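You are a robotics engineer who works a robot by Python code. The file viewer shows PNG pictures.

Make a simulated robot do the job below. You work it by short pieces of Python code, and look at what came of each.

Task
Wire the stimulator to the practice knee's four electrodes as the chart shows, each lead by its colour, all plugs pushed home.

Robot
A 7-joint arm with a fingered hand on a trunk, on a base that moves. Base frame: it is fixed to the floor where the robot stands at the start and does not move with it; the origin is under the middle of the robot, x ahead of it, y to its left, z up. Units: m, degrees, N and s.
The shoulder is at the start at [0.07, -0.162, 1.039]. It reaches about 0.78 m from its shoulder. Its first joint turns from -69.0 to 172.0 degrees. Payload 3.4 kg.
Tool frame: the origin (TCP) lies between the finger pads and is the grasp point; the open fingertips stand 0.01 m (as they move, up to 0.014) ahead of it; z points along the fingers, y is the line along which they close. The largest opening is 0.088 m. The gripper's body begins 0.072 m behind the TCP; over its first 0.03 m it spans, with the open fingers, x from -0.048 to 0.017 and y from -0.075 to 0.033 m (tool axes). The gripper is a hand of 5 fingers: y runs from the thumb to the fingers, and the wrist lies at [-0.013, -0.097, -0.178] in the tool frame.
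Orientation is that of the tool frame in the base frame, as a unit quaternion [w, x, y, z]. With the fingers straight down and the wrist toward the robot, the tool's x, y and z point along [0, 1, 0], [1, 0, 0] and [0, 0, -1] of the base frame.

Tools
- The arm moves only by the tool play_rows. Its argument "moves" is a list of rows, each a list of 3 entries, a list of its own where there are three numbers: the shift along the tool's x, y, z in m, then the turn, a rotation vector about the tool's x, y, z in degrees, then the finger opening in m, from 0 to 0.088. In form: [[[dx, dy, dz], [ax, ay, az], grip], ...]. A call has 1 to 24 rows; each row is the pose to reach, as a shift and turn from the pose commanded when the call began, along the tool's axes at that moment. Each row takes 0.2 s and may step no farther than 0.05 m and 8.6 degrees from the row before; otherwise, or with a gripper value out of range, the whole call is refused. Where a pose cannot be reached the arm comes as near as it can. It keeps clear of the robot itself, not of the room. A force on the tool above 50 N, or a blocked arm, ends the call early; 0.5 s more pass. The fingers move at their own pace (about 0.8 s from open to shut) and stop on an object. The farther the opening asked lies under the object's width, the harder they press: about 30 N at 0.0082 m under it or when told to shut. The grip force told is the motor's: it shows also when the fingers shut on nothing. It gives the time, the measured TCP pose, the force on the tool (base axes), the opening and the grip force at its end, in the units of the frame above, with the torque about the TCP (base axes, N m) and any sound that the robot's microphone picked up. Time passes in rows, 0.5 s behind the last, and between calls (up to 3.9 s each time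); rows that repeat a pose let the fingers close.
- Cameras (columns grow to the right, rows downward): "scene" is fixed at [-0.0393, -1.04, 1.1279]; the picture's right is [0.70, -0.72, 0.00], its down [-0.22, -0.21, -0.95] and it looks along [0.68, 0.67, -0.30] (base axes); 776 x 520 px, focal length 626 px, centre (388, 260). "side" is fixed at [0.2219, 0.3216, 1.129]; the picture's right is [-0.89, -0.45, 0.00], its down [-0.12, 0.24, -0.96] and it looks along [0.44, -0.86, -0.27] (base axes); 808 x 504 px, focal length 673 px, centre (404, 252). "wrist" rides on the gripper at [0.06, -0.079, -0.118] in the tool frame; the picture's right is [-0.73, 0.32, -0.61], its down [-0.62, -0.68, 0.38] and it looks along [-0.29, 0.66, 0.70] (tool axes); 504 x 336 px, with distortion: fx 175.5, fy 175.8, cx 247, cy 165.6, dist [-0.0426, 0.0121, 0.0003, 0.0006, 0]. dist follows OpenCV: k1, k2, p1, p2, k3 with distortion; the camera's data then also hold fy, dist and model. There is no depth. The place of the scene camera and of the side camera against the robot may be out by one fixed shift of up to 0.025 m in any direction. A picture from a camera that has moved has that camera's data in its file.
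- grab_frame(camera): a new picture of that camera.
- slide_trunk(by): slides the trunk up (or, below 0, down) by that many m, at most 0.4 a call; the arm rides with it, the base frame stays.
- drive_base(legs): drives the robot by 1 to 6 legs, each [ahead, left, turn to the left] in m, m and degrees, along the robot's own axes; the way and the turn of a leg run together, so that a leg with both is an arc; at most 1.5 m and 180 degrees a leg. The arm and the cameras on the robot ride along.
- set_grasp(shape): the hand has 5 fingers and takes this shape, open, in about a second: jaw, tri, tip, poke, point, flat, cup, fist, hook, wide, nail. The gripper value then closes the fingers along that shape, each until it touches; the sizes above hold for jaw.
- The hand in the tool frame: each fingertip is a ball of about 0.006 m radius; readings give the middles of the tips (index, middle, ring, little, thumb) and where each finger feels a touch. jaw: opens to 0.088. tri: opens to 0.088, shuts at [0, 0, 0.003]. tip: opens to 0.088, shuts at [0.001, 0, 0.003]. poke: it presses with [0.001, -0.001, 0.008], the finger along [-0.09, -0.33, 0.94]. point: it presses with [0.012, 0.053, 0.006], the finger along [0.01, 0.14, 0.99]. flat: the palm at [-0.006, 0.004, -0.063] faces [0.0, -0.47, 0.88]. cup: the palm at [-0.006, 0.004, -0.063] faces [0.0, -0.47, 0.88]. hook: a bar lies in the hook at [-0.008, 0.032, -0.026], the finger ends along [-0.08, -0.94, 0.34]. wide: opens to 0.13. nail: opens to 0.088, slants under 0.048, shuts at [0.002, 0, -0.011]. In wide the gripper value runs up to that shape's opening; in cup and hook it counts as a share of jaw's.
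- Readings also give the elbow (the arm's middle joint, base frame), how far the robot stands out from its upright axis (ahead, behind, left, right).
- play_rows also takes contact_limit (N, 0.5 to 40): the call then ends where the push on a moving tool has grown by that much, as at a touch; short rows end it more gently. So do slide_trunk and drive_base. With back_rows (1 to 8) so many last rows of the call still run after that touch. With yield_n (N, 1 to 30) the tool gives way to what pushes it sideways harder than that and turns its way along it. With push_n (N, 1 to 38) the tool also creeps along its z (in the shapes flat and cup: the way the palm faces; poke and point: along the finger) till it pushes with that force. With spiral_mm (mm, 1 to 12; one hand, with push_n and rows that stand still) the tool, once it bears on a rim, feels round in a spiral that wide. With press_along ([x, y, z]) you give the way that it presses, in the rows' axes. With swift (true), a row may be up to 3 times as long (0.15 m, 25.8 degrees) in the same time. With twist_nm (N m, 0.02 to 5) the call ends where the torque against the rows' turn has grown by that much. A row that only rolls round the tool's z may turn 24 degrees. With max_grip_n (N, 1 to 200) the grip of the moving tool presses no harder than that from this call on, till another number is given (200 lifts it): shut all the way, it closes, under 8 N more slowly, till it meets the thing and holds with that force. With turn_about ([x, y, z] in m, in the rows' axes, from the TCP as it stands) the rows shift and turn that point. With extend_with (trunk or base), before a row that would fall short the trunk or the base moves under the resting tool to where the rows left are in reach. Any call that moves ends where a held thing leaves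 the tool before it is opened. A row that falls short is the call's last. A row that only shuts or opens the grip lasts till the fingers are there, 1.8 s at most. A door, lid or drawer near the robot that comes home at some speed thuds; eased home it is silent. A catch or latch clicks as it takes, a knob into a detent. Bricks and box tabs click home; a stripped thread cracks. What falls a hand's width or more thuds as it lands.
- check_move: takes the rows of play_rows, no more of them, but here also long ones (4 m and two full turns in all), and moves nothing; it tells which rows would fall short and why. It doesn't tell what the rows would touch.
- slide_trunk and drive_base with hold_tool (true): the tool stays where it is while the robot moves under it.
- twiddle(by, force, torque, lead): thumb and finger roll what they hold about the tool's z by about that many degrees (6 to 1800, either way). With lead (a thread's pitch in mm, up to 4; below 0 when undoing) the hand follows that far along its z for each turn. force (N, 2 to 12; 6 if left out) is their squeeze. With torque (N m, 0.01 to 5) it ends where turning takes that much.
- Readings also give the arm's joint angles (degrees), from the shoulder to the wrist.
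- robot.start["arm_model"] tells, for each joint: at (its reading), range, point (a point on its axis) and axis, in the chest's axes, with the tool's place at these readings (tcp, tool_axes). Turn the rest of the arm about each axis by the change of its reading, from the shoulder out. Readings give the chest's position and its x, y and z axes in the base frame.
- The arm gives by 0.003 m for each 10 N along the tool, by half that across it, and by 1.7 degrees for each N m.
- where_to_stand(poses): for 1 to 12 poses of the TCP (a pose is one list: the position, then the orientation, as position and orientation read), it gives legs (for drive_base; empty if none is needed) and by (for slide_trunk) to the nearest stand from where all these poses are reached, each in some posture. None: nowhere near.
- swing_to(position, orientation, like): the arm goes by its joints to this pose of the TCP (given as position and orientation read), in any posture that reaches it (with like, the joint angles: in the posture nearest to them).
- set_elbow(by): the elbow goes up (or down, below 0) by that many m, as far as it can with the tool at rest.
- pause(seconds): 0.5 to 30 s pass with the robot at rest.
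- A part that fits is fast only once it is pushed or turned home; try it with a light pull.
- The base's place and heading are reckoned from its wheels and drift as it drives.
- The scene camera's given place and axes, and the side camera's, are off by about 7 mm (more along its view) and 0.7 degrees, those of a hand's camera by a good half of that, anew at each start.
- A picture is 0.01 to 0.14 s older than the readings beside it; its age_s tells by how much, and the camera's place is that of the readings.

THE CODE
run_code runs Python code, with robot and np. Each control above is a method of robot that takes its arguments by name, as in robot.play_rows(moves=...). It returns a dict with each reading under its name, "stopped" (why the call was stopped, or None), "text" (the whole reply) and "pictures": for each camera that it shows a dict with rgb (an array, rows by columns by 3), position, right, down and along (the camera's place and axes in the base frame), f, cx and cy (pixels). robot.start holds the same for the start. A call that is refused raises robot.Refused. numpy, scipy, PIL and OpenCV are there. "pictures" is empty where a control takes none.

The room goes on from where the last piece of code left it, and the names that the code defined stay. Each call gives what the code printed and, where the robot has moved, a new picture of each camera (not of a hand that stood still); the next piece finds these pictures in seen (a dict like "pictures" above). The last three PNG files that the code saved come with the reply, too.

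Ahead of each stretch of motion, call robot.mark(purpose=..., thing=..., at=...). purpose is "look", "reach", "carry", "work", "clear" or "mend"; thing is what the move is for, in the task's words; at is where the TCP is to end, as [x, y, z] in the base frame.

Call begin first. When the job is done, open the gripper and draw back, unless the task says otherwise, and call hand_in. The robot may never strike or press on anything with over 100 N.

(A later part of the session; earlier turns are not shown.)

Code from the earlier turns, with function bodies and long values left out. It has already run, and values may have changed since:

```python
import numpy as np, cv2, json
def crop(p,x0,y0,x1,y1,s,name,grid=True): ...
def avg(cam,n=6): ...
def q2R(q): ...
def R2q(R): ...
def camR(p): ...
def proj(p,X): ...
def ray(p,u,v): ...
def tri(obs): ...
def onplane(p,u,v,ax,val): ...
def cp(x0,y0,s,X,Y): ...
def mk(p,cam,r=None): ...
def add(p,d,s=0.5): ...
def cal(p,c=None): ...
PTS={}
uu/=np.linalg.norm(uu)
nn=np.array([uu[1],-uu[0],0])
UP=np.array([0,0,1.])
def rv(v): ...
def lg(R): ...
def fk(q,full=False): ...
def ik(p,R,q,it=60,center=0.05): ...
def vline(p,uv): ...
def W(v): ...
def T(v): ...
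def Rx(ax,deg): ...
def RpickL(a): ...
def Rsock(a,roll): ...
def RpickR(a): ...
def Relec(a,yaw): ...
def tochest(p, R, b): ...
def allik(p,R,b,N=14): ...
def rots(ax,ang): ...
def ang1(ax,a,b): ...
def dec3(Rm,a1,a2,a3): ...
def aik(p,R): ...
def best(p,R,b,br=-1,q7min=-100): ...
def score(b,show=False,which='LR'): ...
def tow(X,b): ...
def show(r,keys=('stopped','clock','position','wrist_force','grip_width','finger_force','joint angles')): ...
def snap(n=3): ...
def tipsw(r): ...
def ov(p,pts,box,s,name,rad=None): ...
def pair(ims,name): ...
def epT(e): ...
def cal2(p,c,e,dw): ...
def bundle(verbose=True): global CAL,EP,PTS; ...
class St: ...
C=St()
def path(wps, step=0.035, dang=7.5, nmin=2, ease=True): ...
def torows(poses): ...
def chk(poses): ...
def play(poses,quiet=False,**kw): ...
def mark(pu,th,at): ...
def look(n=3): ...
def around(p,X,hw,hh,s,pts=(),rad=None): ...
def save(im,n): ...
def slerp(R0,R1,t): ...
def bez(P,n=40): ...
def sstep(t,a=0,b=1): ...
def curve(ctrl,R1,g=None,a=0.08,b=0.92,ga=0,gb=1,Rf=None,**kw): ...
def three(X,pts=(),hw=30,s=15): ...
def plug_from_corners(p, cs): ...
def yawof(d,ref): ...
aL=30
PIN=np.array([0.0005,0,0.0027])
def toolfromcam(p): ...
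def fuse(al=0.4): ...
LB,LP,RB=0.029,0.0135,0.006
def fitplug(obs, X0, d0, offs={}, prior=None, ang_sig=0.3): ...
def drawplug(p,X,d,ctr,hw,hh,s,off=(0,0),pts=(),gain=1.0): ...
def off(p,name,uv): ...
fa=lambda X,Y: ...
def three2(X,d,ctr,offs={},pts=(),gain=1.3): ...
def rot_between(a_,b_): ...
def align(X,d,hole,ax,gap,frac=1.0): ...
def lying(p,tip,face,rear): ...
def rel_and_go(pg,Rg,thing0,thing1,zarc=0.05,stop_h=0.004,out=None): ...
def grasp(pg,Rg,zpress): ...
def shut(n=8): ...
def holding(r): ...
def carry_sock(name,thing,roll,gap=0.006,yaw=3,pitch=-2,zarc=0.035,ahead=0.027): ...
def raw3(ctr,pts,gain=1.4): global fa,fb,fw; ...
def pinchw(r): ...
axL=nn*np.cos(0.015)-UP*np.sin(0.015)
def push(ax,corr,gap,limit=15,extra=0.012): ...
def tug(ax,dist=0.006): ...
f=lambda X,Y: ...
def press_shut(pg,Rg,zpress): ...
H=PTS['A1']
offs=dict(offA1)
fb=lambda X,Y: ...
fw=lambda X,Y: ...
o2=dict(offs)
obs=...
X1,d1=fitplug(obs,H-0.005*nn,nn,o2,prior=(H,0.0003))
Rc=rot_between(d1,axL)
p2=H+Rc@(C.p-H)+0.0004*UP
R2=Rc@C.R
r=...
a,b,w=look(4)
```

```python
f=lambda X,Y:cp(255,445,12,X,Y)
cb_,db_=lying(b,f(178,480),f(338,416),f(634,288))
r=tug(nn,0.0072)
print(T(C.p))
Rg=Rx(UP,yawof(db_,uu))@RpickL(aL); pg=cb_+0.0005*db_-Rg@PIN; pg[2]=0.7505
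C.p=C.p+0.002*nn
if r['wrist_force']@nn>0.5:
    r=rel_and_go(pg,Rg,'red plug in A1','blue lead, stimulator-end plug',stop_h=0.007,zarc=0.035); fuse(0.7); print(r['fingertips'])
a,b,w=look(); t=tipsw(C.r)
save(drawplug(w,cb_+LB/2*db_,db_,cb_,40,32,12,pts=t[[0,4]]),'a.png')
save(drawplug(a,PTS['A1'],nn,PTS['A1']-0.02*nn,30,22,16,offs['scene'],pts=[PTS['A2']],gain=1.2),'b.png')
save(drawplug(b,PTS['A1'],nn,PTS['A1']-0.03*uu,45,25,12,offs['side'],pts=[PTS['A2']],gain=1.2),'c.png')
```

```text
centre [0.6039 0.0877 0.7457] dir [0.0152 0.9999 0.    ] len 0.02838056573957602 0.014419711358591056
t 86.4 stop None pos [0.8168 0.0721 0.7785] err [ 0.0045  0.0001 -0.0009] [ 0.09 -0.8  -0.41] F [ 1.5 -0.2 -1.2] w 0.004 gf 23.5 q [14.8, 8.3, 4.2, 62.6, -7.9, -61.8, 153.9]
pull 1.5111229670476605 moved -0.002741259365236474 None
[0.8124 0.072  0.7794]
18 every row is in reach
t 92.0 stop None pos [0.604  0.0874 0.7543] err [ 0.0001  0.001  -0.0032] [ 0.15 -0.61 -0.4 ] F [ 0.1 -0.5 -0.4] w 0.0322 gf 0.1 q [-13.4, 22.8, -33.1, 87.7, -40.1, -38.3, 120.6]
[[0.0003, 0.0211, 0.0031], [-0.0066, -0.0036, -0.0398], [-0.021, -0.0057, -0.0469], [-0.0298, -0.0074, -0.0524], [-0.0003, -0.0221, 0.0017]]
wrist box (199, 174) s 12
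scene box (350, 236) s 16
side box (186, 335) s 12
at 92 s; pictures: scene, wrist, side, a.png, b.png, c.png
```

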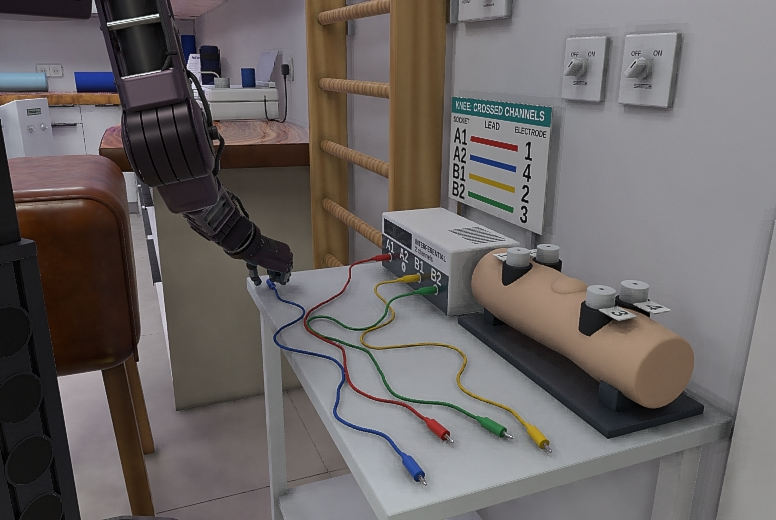

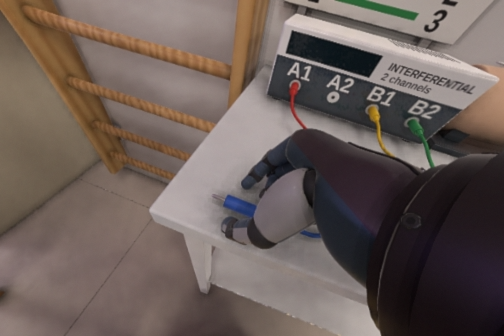

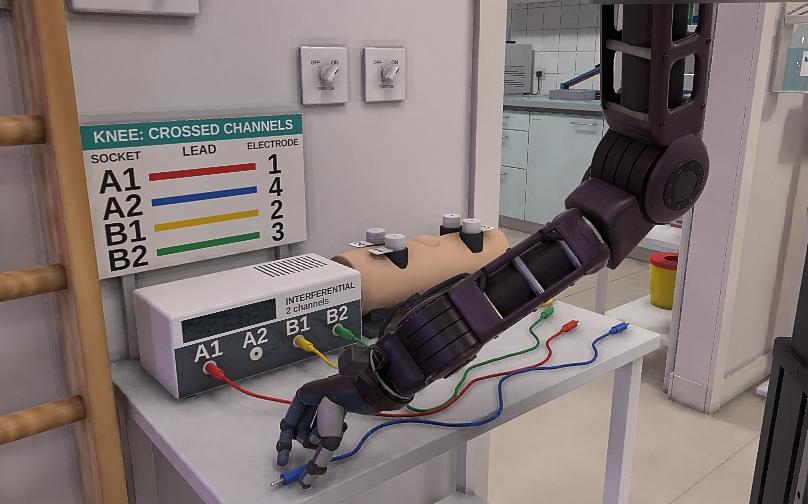

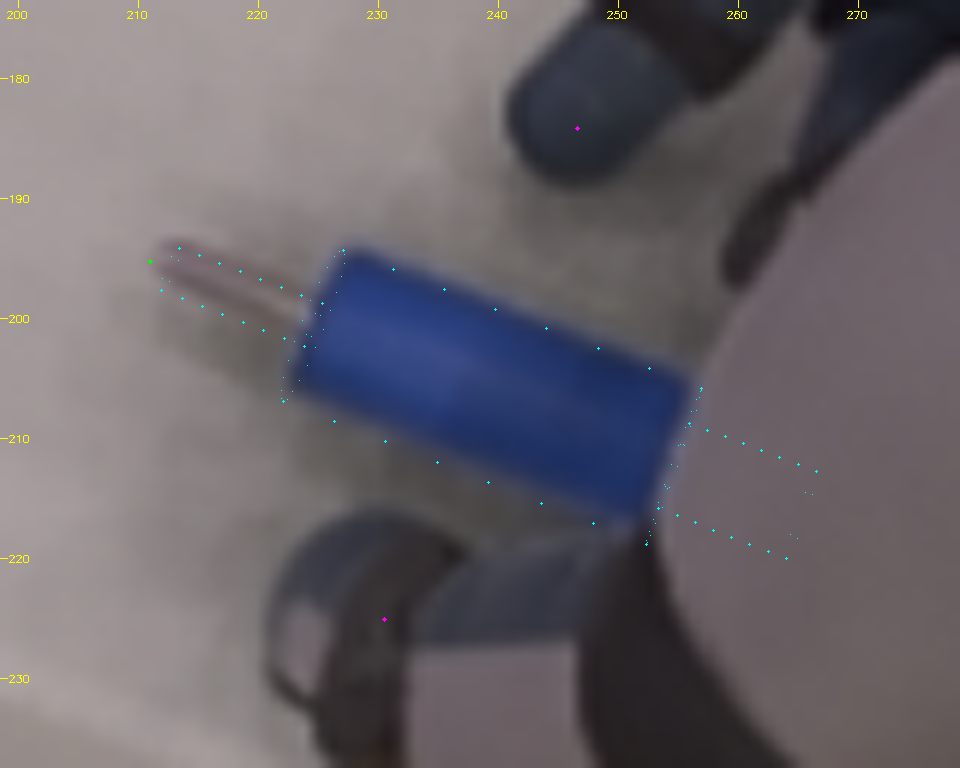

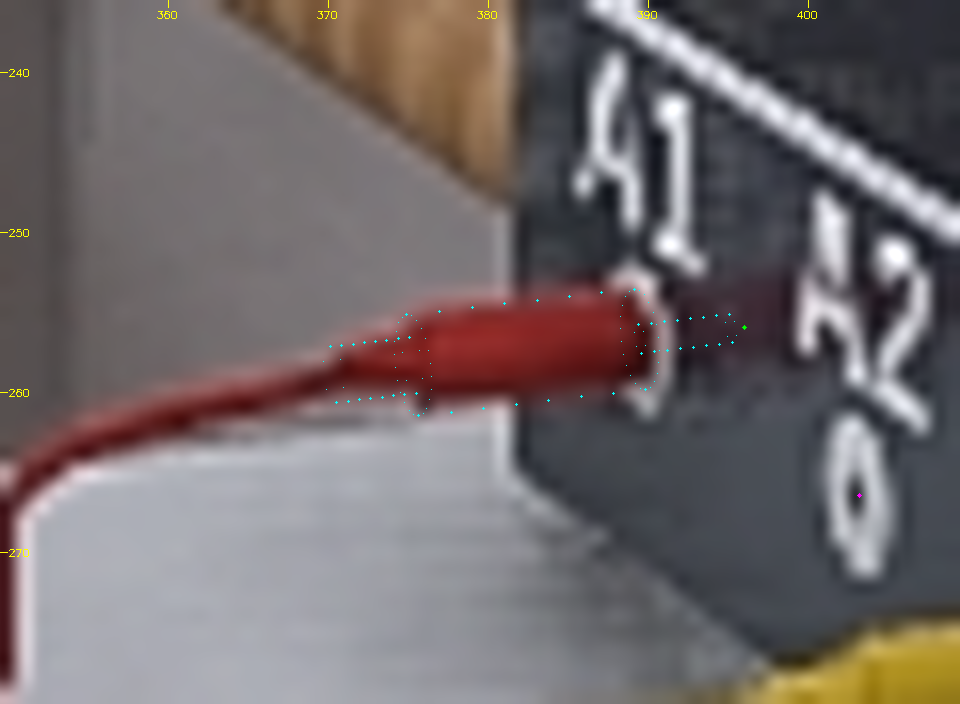

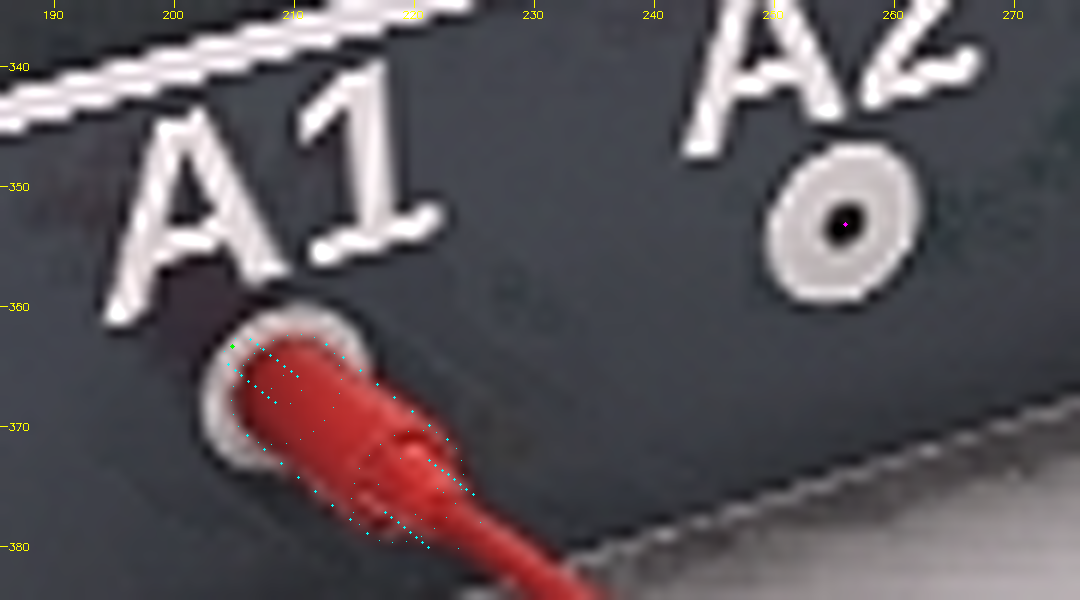

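```python
def press_shut(pg,Rg,zpress):
    q=pg.copy(); q[2]=zpress; m=q.copy(); m[2]=zpress+0.003
    r=play([(m,Rg,0.027),(q,Rg,0.027)])
    if r['wrist_force'][2]<2.0 or r['wrist_force'][2]>9: 
        q=q+UP*np.clip((r['wrist_force'][2]-4.5)/2500,-0.0018,0.002); r=play([(q,Rg,0.027)])
    return shut()
pg=pg-0.0007*db_+0.0004*Rg[:,1]
r=press_shut(pg,Rg,0.7480)
if holding(r):
    r=carry_sock('A2','blue plug to socket A2',35,yaw=0,pitch=-1,zarc=0.025,ahead=0.0275)
a,b,w=look(4)
raw3(PTS['A2']-0.022*nn,[PTS['A2']])
```

```text
t 92.9 stop None pos [0.6046 0.0858 0.7492] err [0.0003 0.     0.0012] [ 0.39 -0.65  0.24] F [1.  0.8 5. ] w 0.0229 gf 0.0 q [-13.2, 22.6, -32.7, 85.9, -41.1, -36.5, 121.4]
t 93.7 stop None pos [0.6034 0.0853 0.7508] err [-0.0009 -0.0004  0.0028] [ 0.45 -0.56  0.27] F [-1.6 -0.7  6. ] w 0.0104 gf 0.0 q [-13.3, 22.7, -32.8, 86.1, -40.8, -36.6, 121.3]
[0.0006, 0.0119, 0.0048] [0.0015, -0.0146, 0.0027] [[-0.0039, 0.012, 0.0088], None, None, None, [-0.002, -0.0159, 0.0106]]
wrist box (303, 76) s 16
side box (240, 340) s 22
scene box (370, 253) s 24
at 94 s; pictures: scene, wrist, side, a.png, b.png, c.png
```

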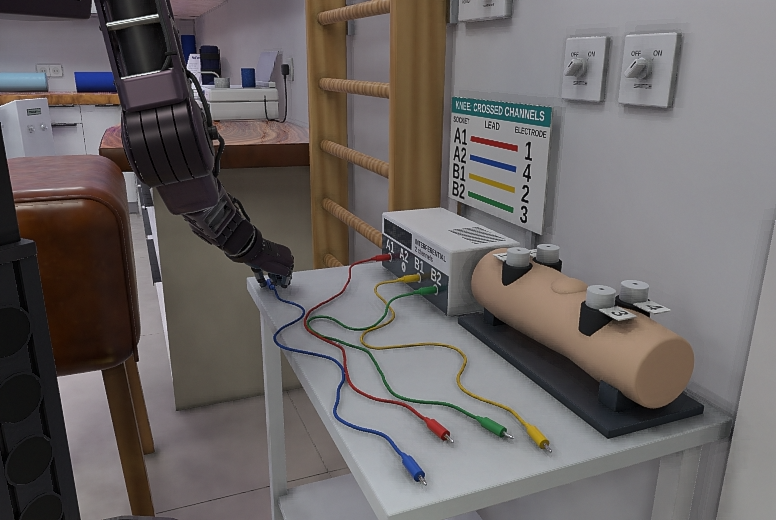

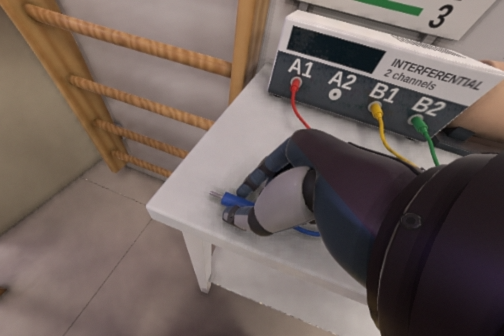

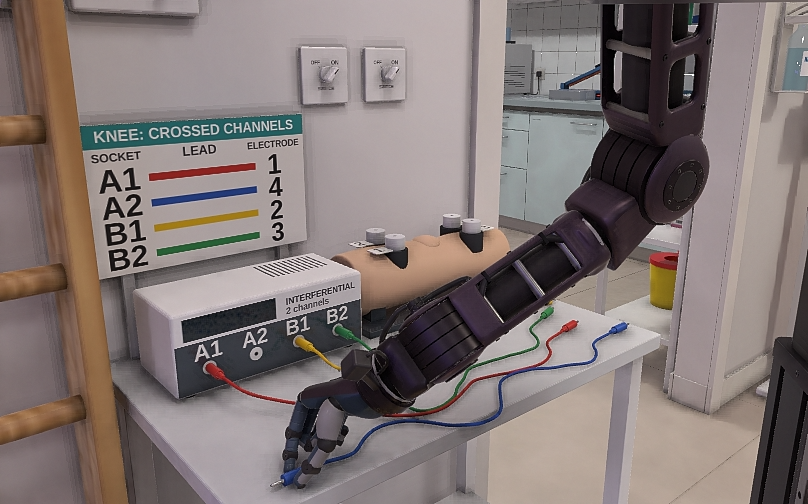

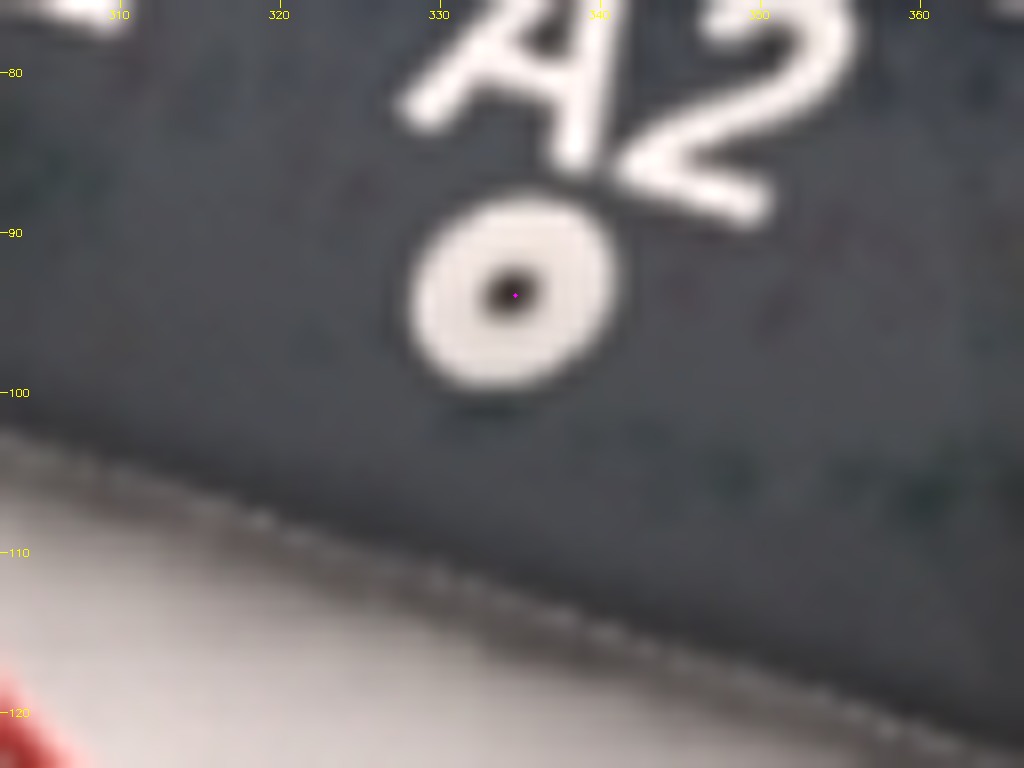

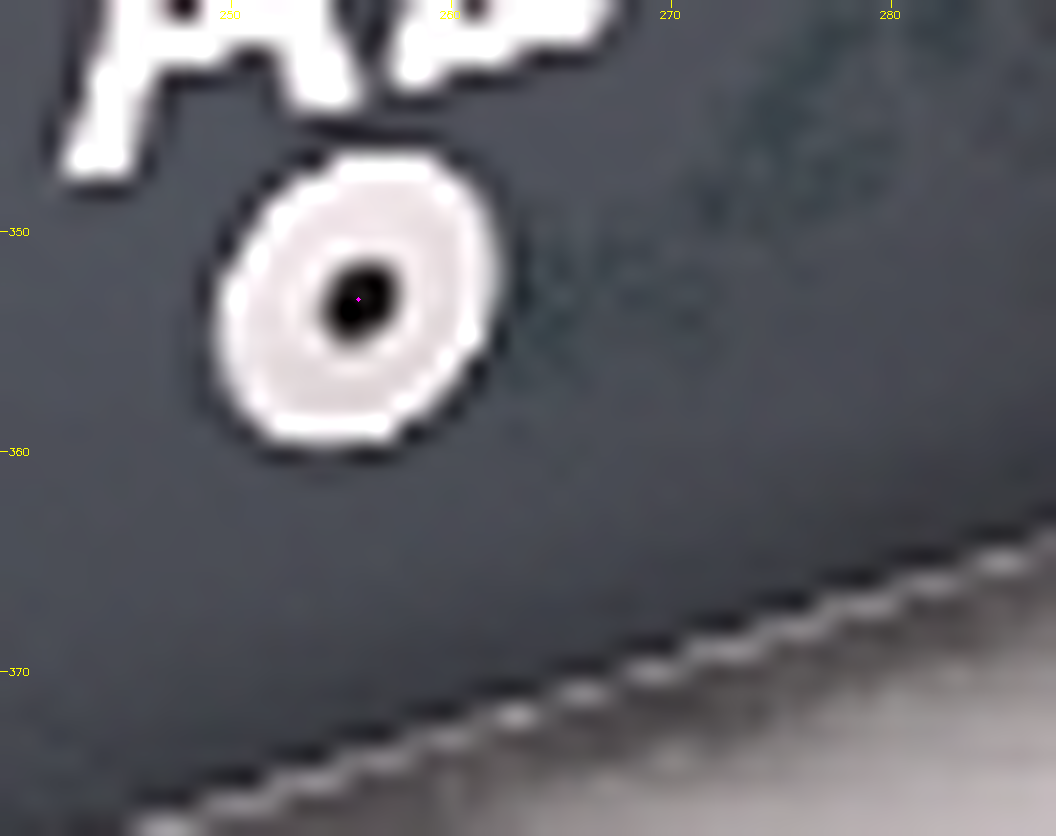

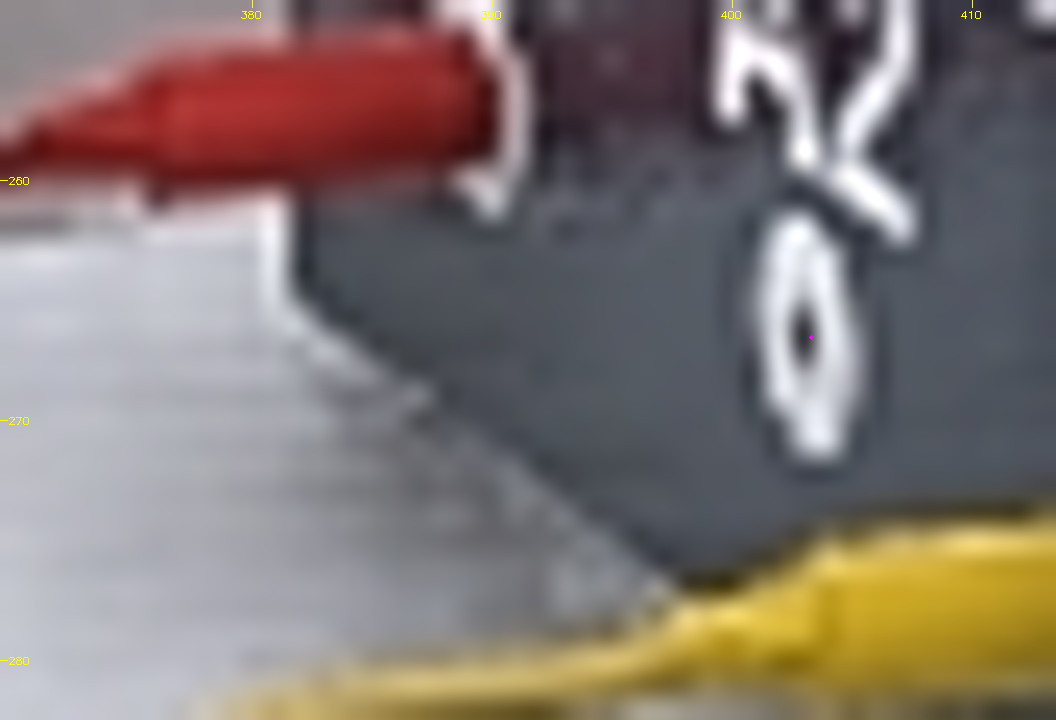

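```python
offA2=dict(side=off(b,'A2',fb(360,300)),scene=off(a,'A2',fa(808,337)))
r=carry_sock('A2','blue plug to socket A2',35,yaw=0,pitch=-1,zarc=0.025,ahead=0.0275)
a,b,w=look(4)
raw3(PTS['A2']-0.022*nn,[PTS['A2']])
```

```text
t 94.9 stop None pos [0.6034 0.0853 0.7686] err [-0.0009 -0.0004  0.0006] [ 0.24 -0.68  0.24] F [ 0.2 -0.   0.2] w 0.0066 gf 4.5 q [-14.4, 24.4, -33.0, 91.8, -37.4, -40.2, 118.0]
[0.0011, 0.0084, 0.0037] [0.0012, -0.0112, 0.0024] [[0.0014, 0.005, 0.0028], None, None, None, [0.0018, -0.0067, 0.0031]]
15 every row is in reach
t 98.3 stop None pos [0.7965 0.0077 0.7762] err [ 0.0015 -0.0003  0.0001] [-0.06  0.12 -0.01] F [-0.6 -0.7  0.5] w 0.0061 gf 10.6 q [4.7, 12.5, 4.5, 73.1, -6.9, -64.0, 147.0]
[0.0016, 0.0089, 0.0047] [0.0028, -0.0099, 0.0026] [[0.0019, 0.0061, 0.0028], None, None, None, [0.0026, -0.006, 0.0035]]
wrist box (195, 174) s 16
side box (240, 340) s 22
scene box (370, 253) s 24
at 99 s; pictures: scene, wrist, side, a.png, b.png, c.png
```

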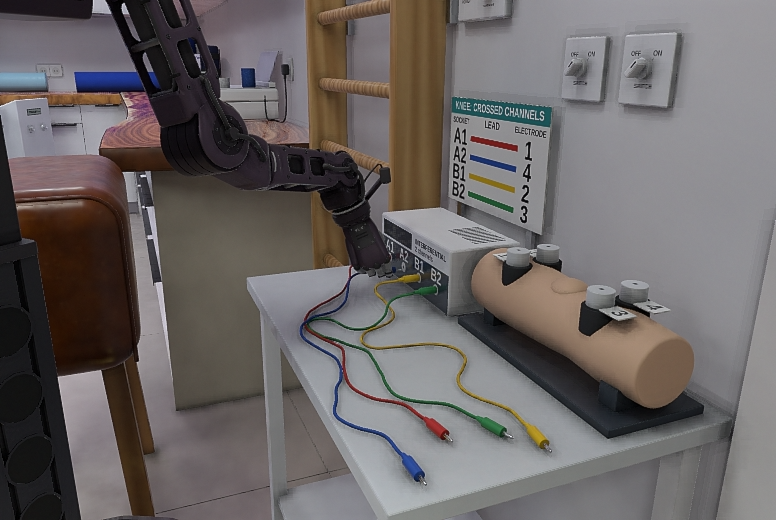

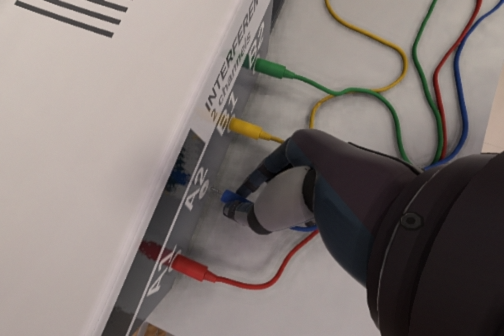

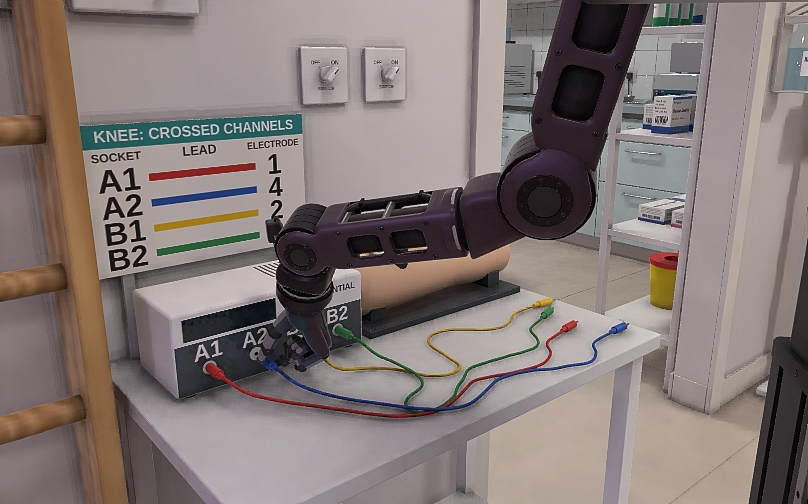

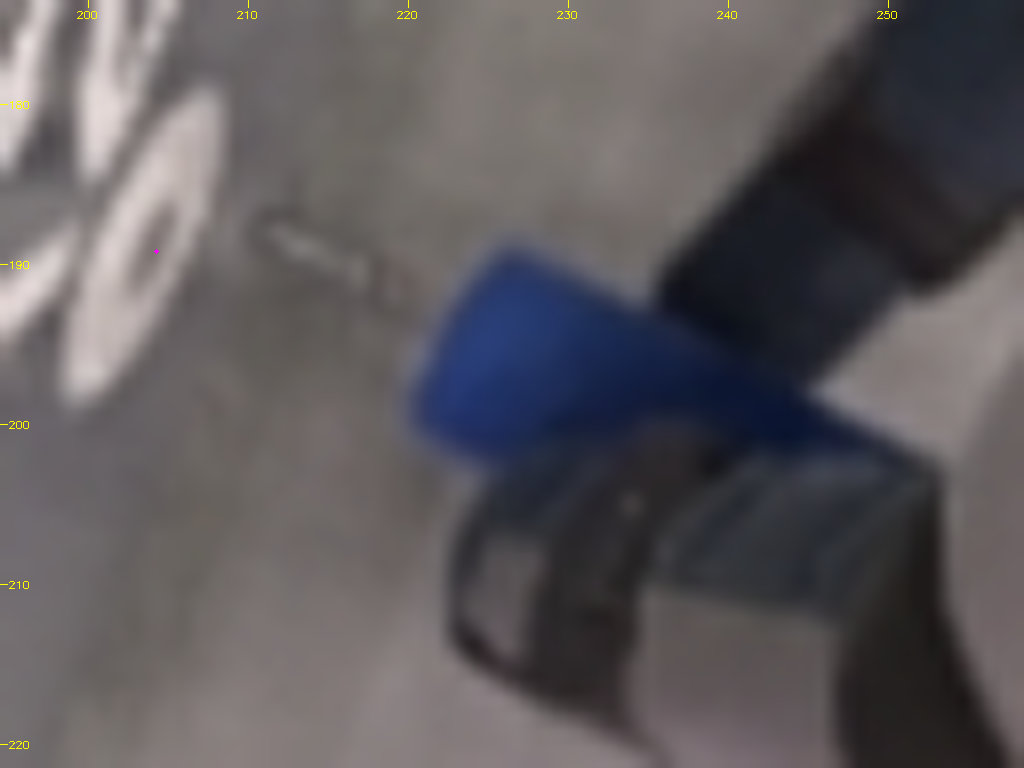

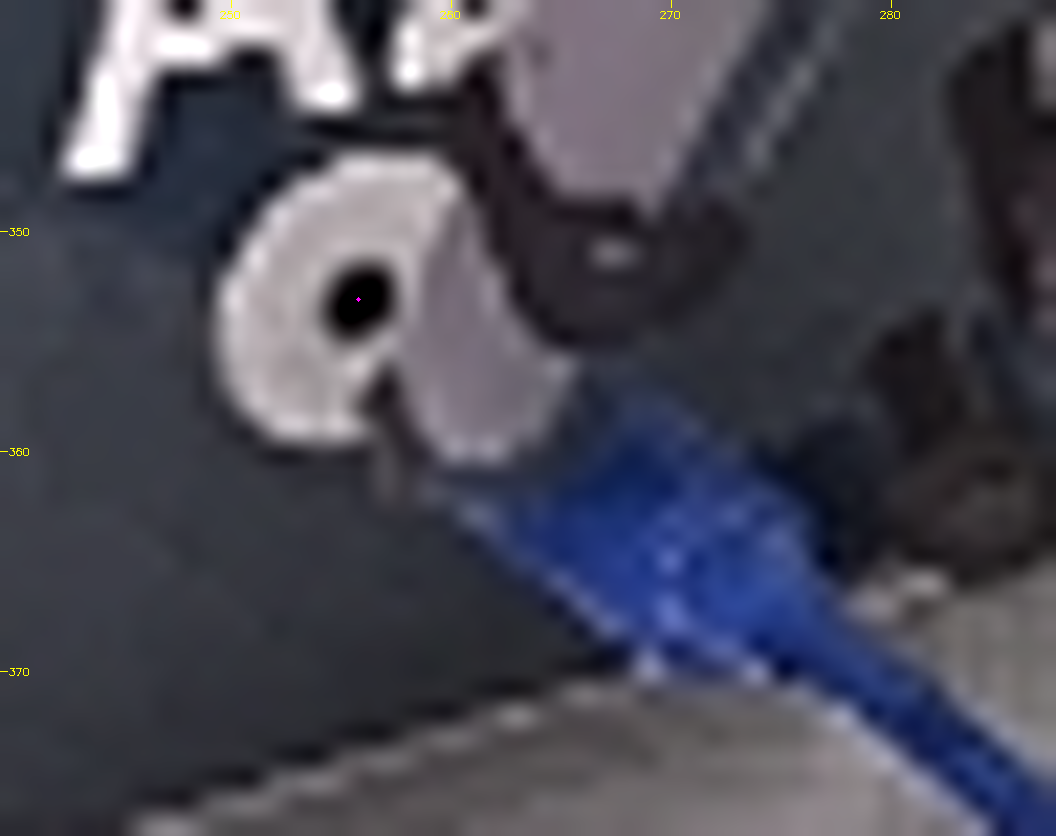

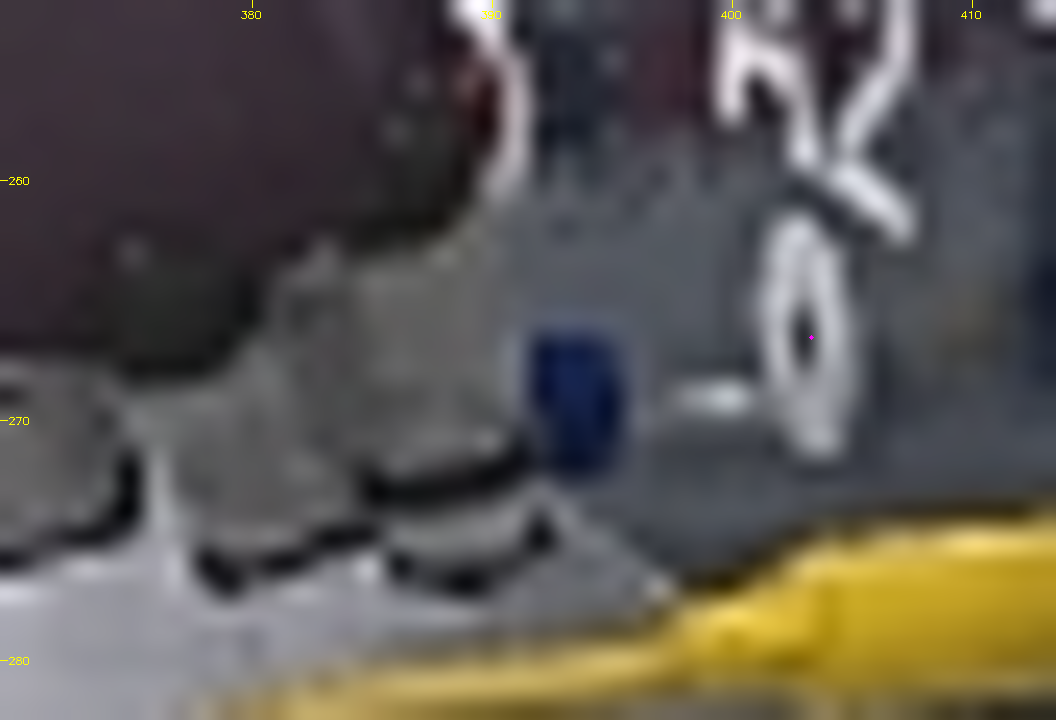

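```python
H=PTS['A2']
offs=dict(offA2); offs['wrist']=off(w,'A2',fw(146,248)); print(offs)
obs=[(w,LP,fw(250,222),0.5),(w,0,fw(458,328),0.4),(w,'edge',fw(570,262),0.3),(w,'edge',fw(900,448),0.3),(w,'edge',fw(450,455),0.4),(a,'line',fa(720,394),0.4),(a,0,fa(592,402),0.5),
 (b,-LB,fb(735,580),0.7),(b,'edge',fb(470,528),0.3),(b,'edge',fb(610,642),0.3),(b,'edge',fb(690,402),0.4),(b,'edge',fb(780,480),0.4)]
X,d=fitplug(obs,H-0.02*nn,nn,offs,prior=(pinchw(r),0.002))
print('tip-hole',T(X+LP*d-H),'dir',T(d),'pinch behind face',(X-pinchw(r))@d)
axL2=nn*np.cos(0.035)-UP*np.sin(0.035)
p1,R1=align(X,d,H+0.0003*UP,axL2,0.002)
mark('work','blue plug into socket A2',p1+0.0155*nn)
ps_=path([(p1,R1,0.0)],dang=3,step=0.005); t=chk(ps_+[(p1+0.025*nn,R1,0.0)])
if t.startswith('every'): r=play(ps_)
a,b,w=look(4)
X=H+0.0003*UP-(0.002+LP)*axL2; d=axL2.copy()
three2(X,d,X,offs,[H])
```

```text
{'side': array([0.1067, 0.0621]), 'scene': array([-0.1301,  0.0047]), 'wrist': array([-0.6309, -0.1733])}
res [ 0.3 -0.4  0.1  0.6  1.1 -0.5  0.2  0.7  1.   0.2 -0.6  0.4  1.6  1.3  1.4  0.8 -0.2 -0.4  0.9] sig [0.0003 0.0002 0.0004 0.0147 0.019 ]
tip-hole [-0.0041 -0.0034 -0.0034] dir [ 0.9927 -0.1081 -0.0533] pinch behind face 0.013415272148918626
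5 every row is in reach
fingertips at the last pose, as now bent (base frame): [[0.759, -0.327, 0.771], [0.722, -0.331, 0.811], [0.709, -0.324, 0.811], [0.699, -0.32, 0.81], [0.765, -0.314, 0.784]]
t 99.8 stop None pos [0.7977 0.008  0.7774] err [-0.0002  0.0001 -0.002 ] [-0.25  0.2   0.11] F [-0.2  0.1 -0.2] w 0.0061 gf 10.8 q [3.4, 14.6, 3.5, 74.0, -3.5, -61.2, 141.5]
wrist box (187, 168) s 14
side box (235, 334) s 18
scene box (371, 249) s 20
at 100 s; pictures: scene, wrist, side, a.png, b.png, c.png
```

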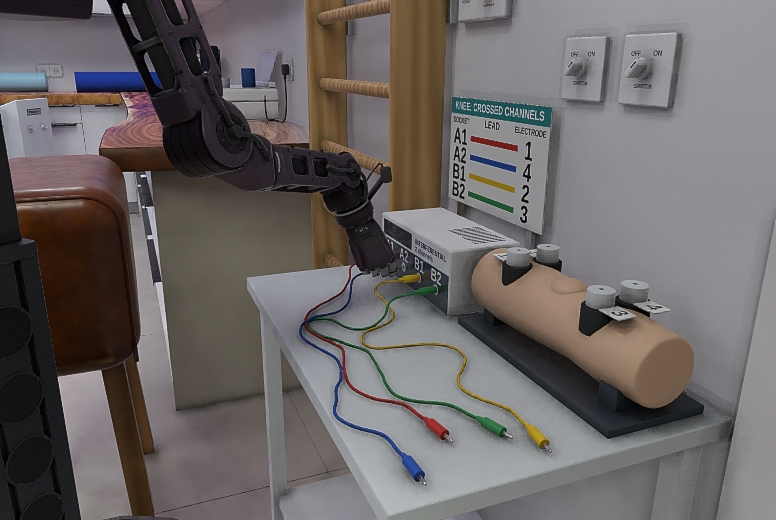

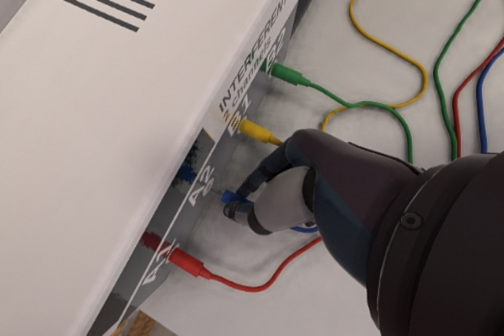

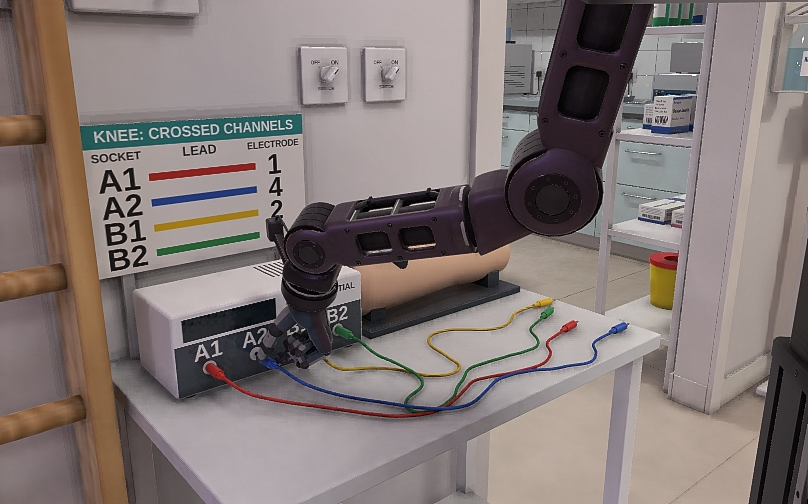

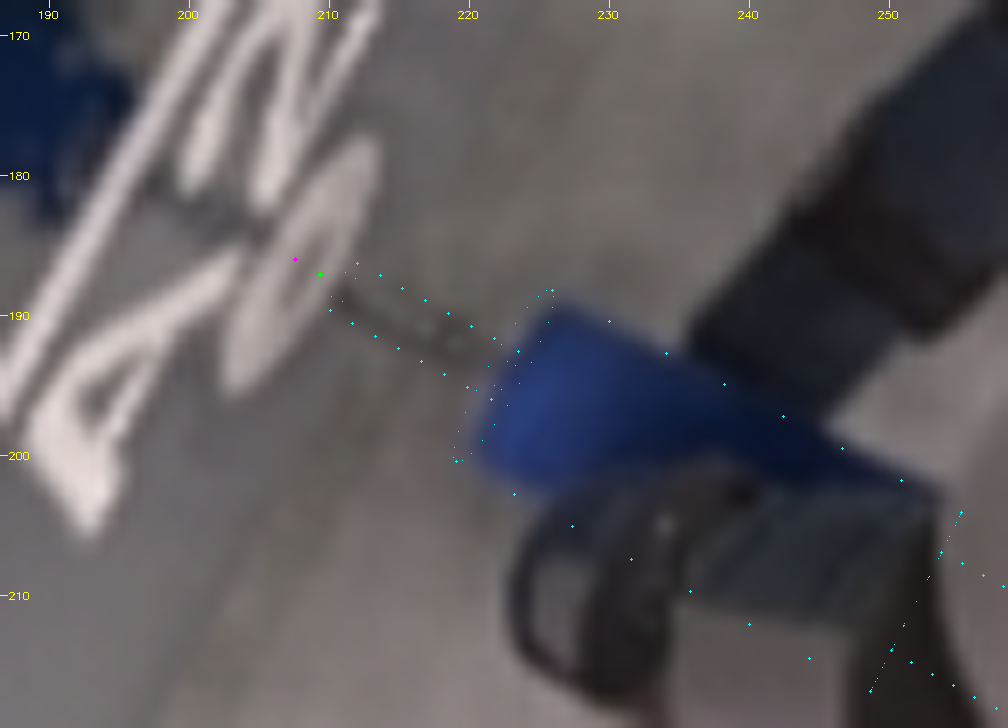

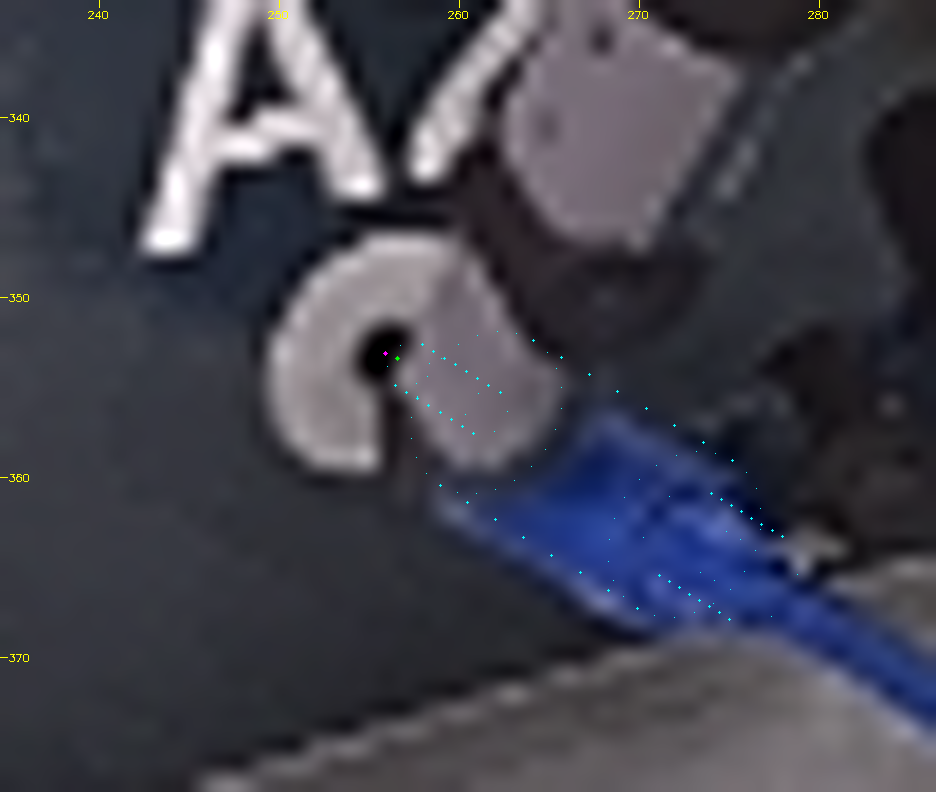

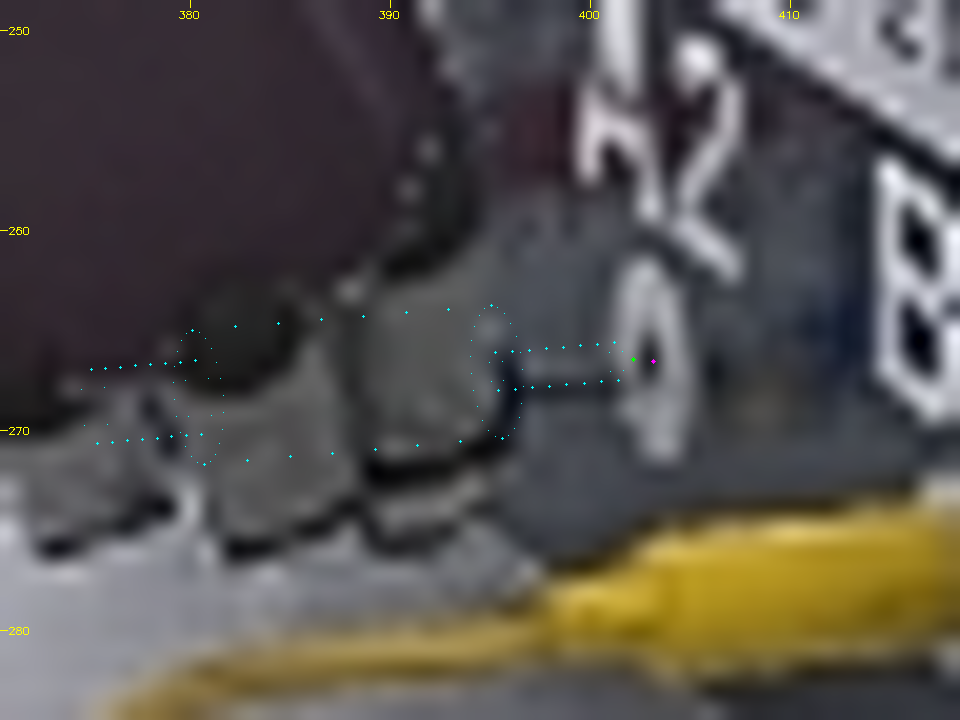

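```python
r=push(nn,0.0011*UP-0.0002*uu,0.002,limit=16,extra=0.014)
def tug_auto(ax,want=2.0,k=1400):
    F=np.array(C.r['wrist_force'])@ax; return tug(ax,(want-F)/k)
if r.get('heard'): r=tug_auto(nn)
a,b,w=look(4)
save(drawplug(b,H,nn,H-0.02*nn,22,18,20,offs['side'],gain=1.2),'a.png')
save(drawplug(w,H,nn,H-0.01*nn,34,26,13,offs['wrist'],gain=1.2),'b.png')
crop(a,390,400,565,500,8,'c.png')
```

```text
t 103.1 stop stopped in row 14: the force on the tool changed by as much as was asked; the commanded pose now lies on the row's line, as far along as the tool got pos [0.8128 0.0068 0.7789] err [-0.0145 -0.0008 -0.0016] [-0.35  0.81  0.08] F [-3.3 -0.  -0.3] w 0.0048 gf 23.7 q [6.5, 15.4, 4.1, 70.0, -2.0, -60.7, 139.6]
heard None travel 0.01493399369914484 expected 0.0155 [0.001, 0.0073, 0.0029] [-0.0001, -0.009, 0.0024] [[0.0007, 0.0061, 0.0034], None, None, None, [-0.0002, -0.007, 0.0019]]
side box (241, 340) s 20
wrist box (199, 174) s 13
at 103 s; pictures: scene, wrist, side, a.png, b.png, c.png
```

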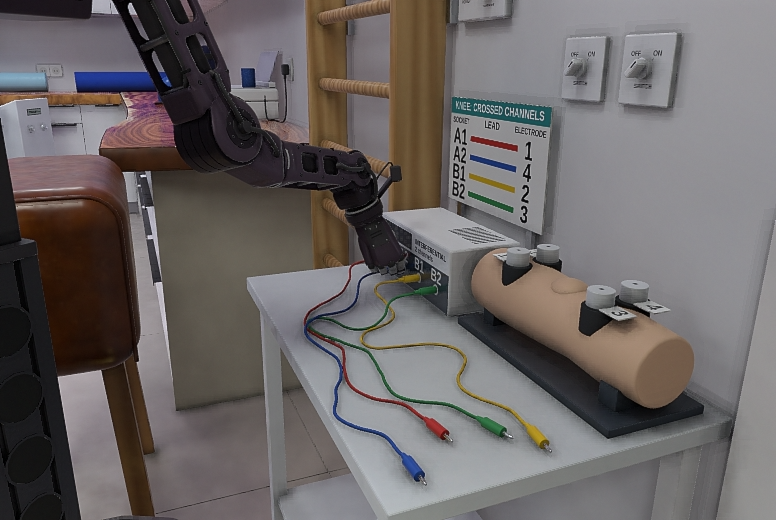

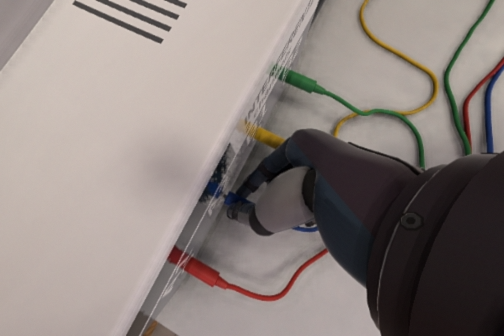

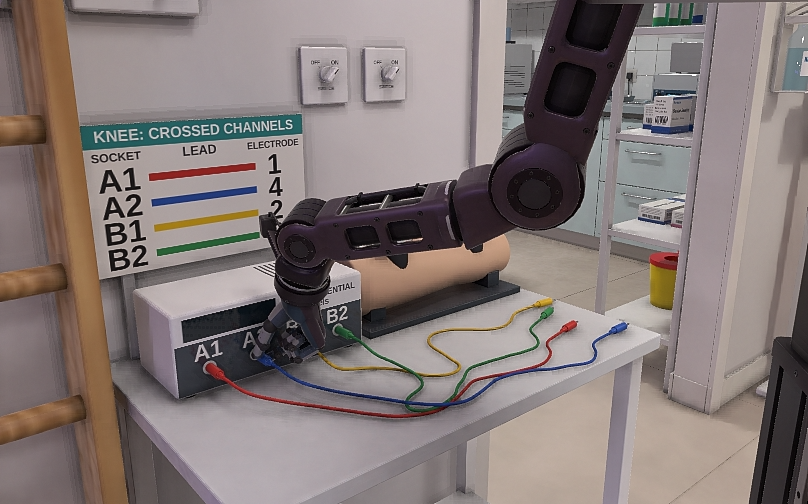

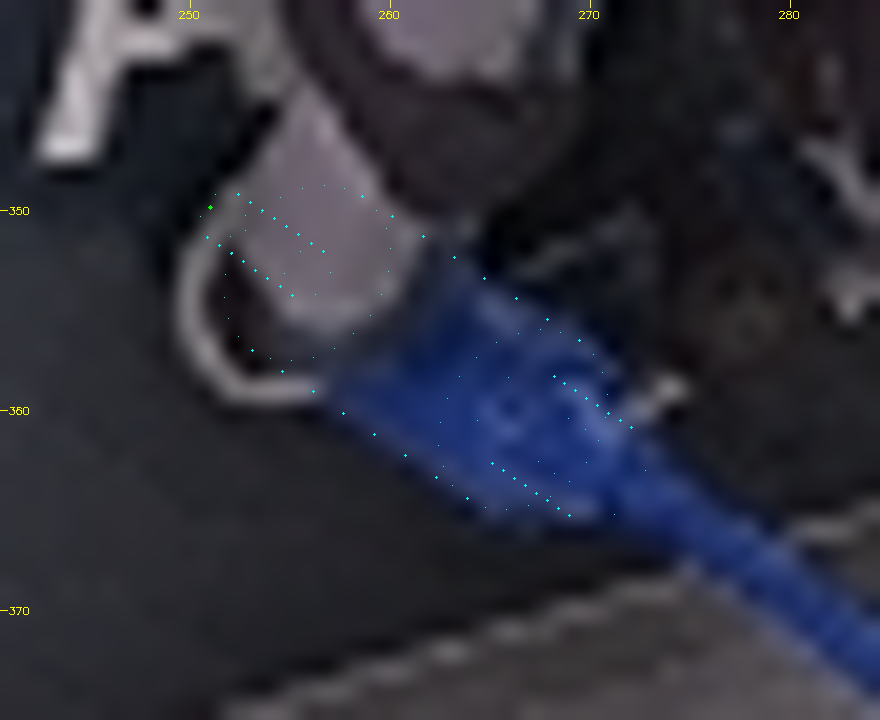

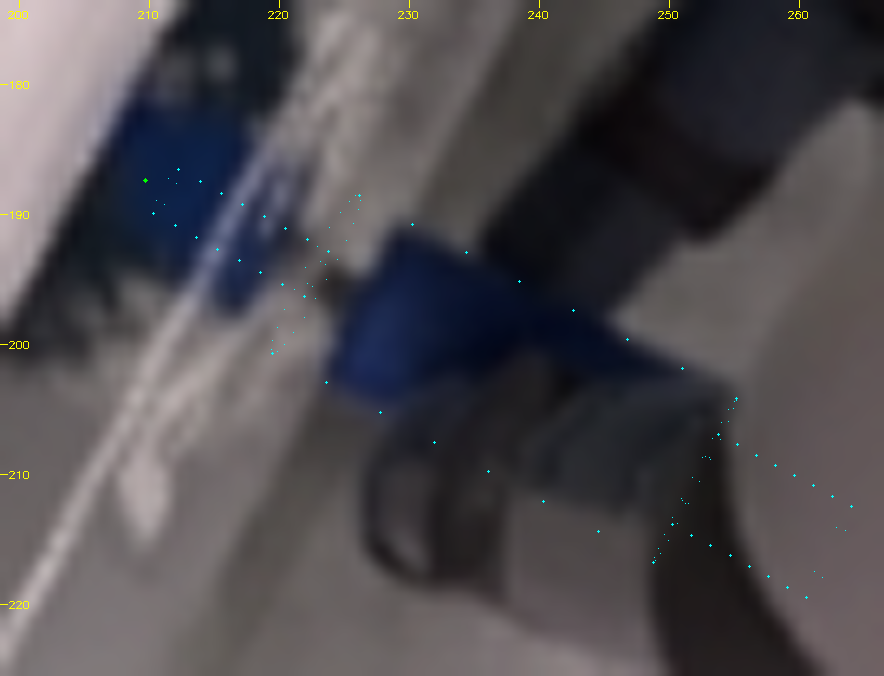

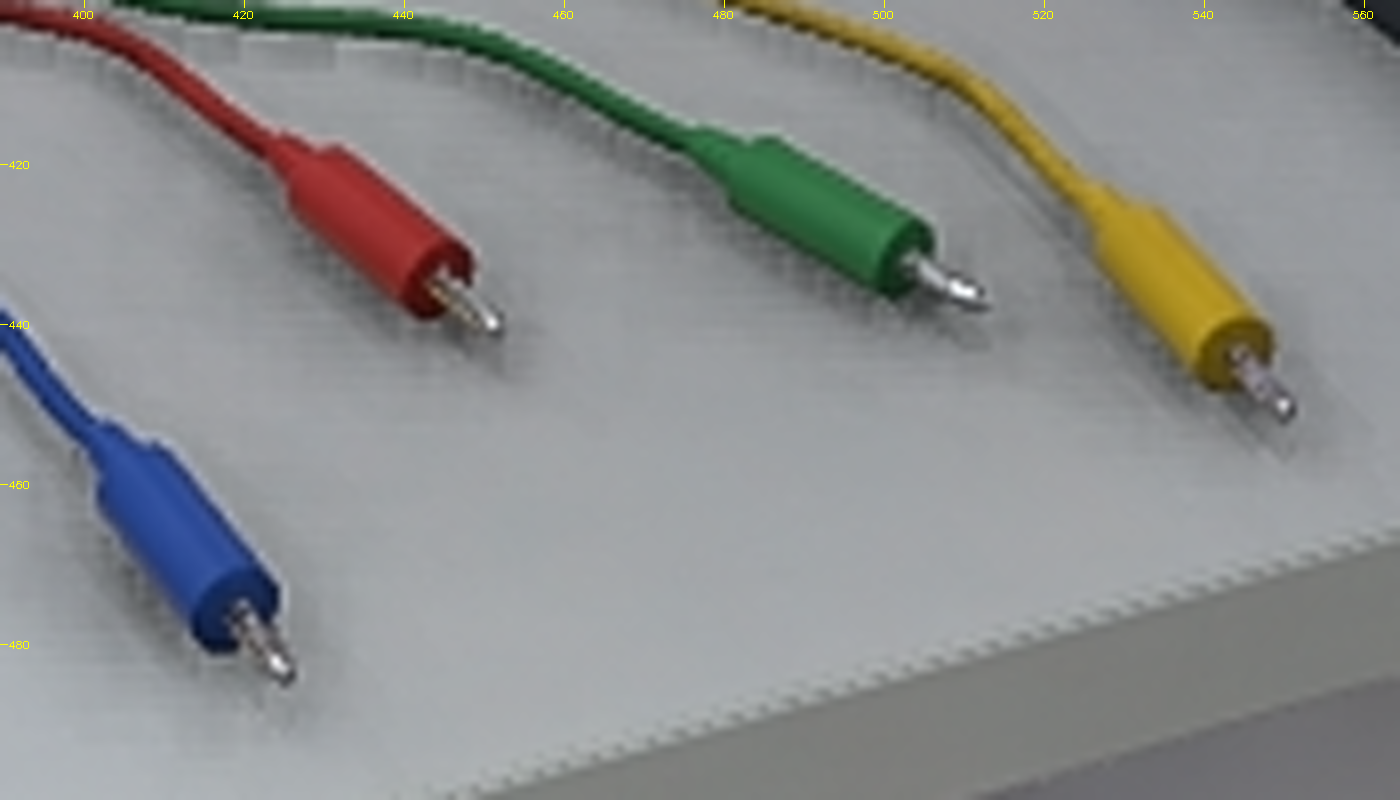

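```python
p2=C.p+0.0005*UP; R2=C.R.copy()
r=play([(p2+s*nn,R2,0.0) for s in np.arange(0.001,0.0155,0.002)],contact_limit=16); print(r.get('heard'))
if r.get('heard'): r=tug_auto(nn)
a,b,w=look(4)
save(drawplug(b,H,nn,H-0.02*nn,22,18,20,offs['side'],gain=1.2),'a.png')
save(drawplug(w,H,nn,H-0.01*nn,34,26,13,offs['wrist'],gain=1.2),'b.png')
crop(b,520,290,640,345,11,'c.png')
```

```text
t 105.5 stop stopped in row 8: the force on the tool changed by as much as was asked; the commanded pose now lies on the row's line, as far along as the tool got pos [0.8191 0.0077 0.7796] err [-0.0087  0.0009  0.0002] [ 0.11 -0.   -0.36] F [-10.1  -0.4   1.6] w 0.0048 gf 23.7 q [7.5, 15.6, 4.5, 68.5, -1.8, -60.3, 139.1]
None
side box (241, 340) s 20
wrist box (204, 178) s 13
at 106 s; pictures: scene, wrist, side, a.png, b.png, c.png
```

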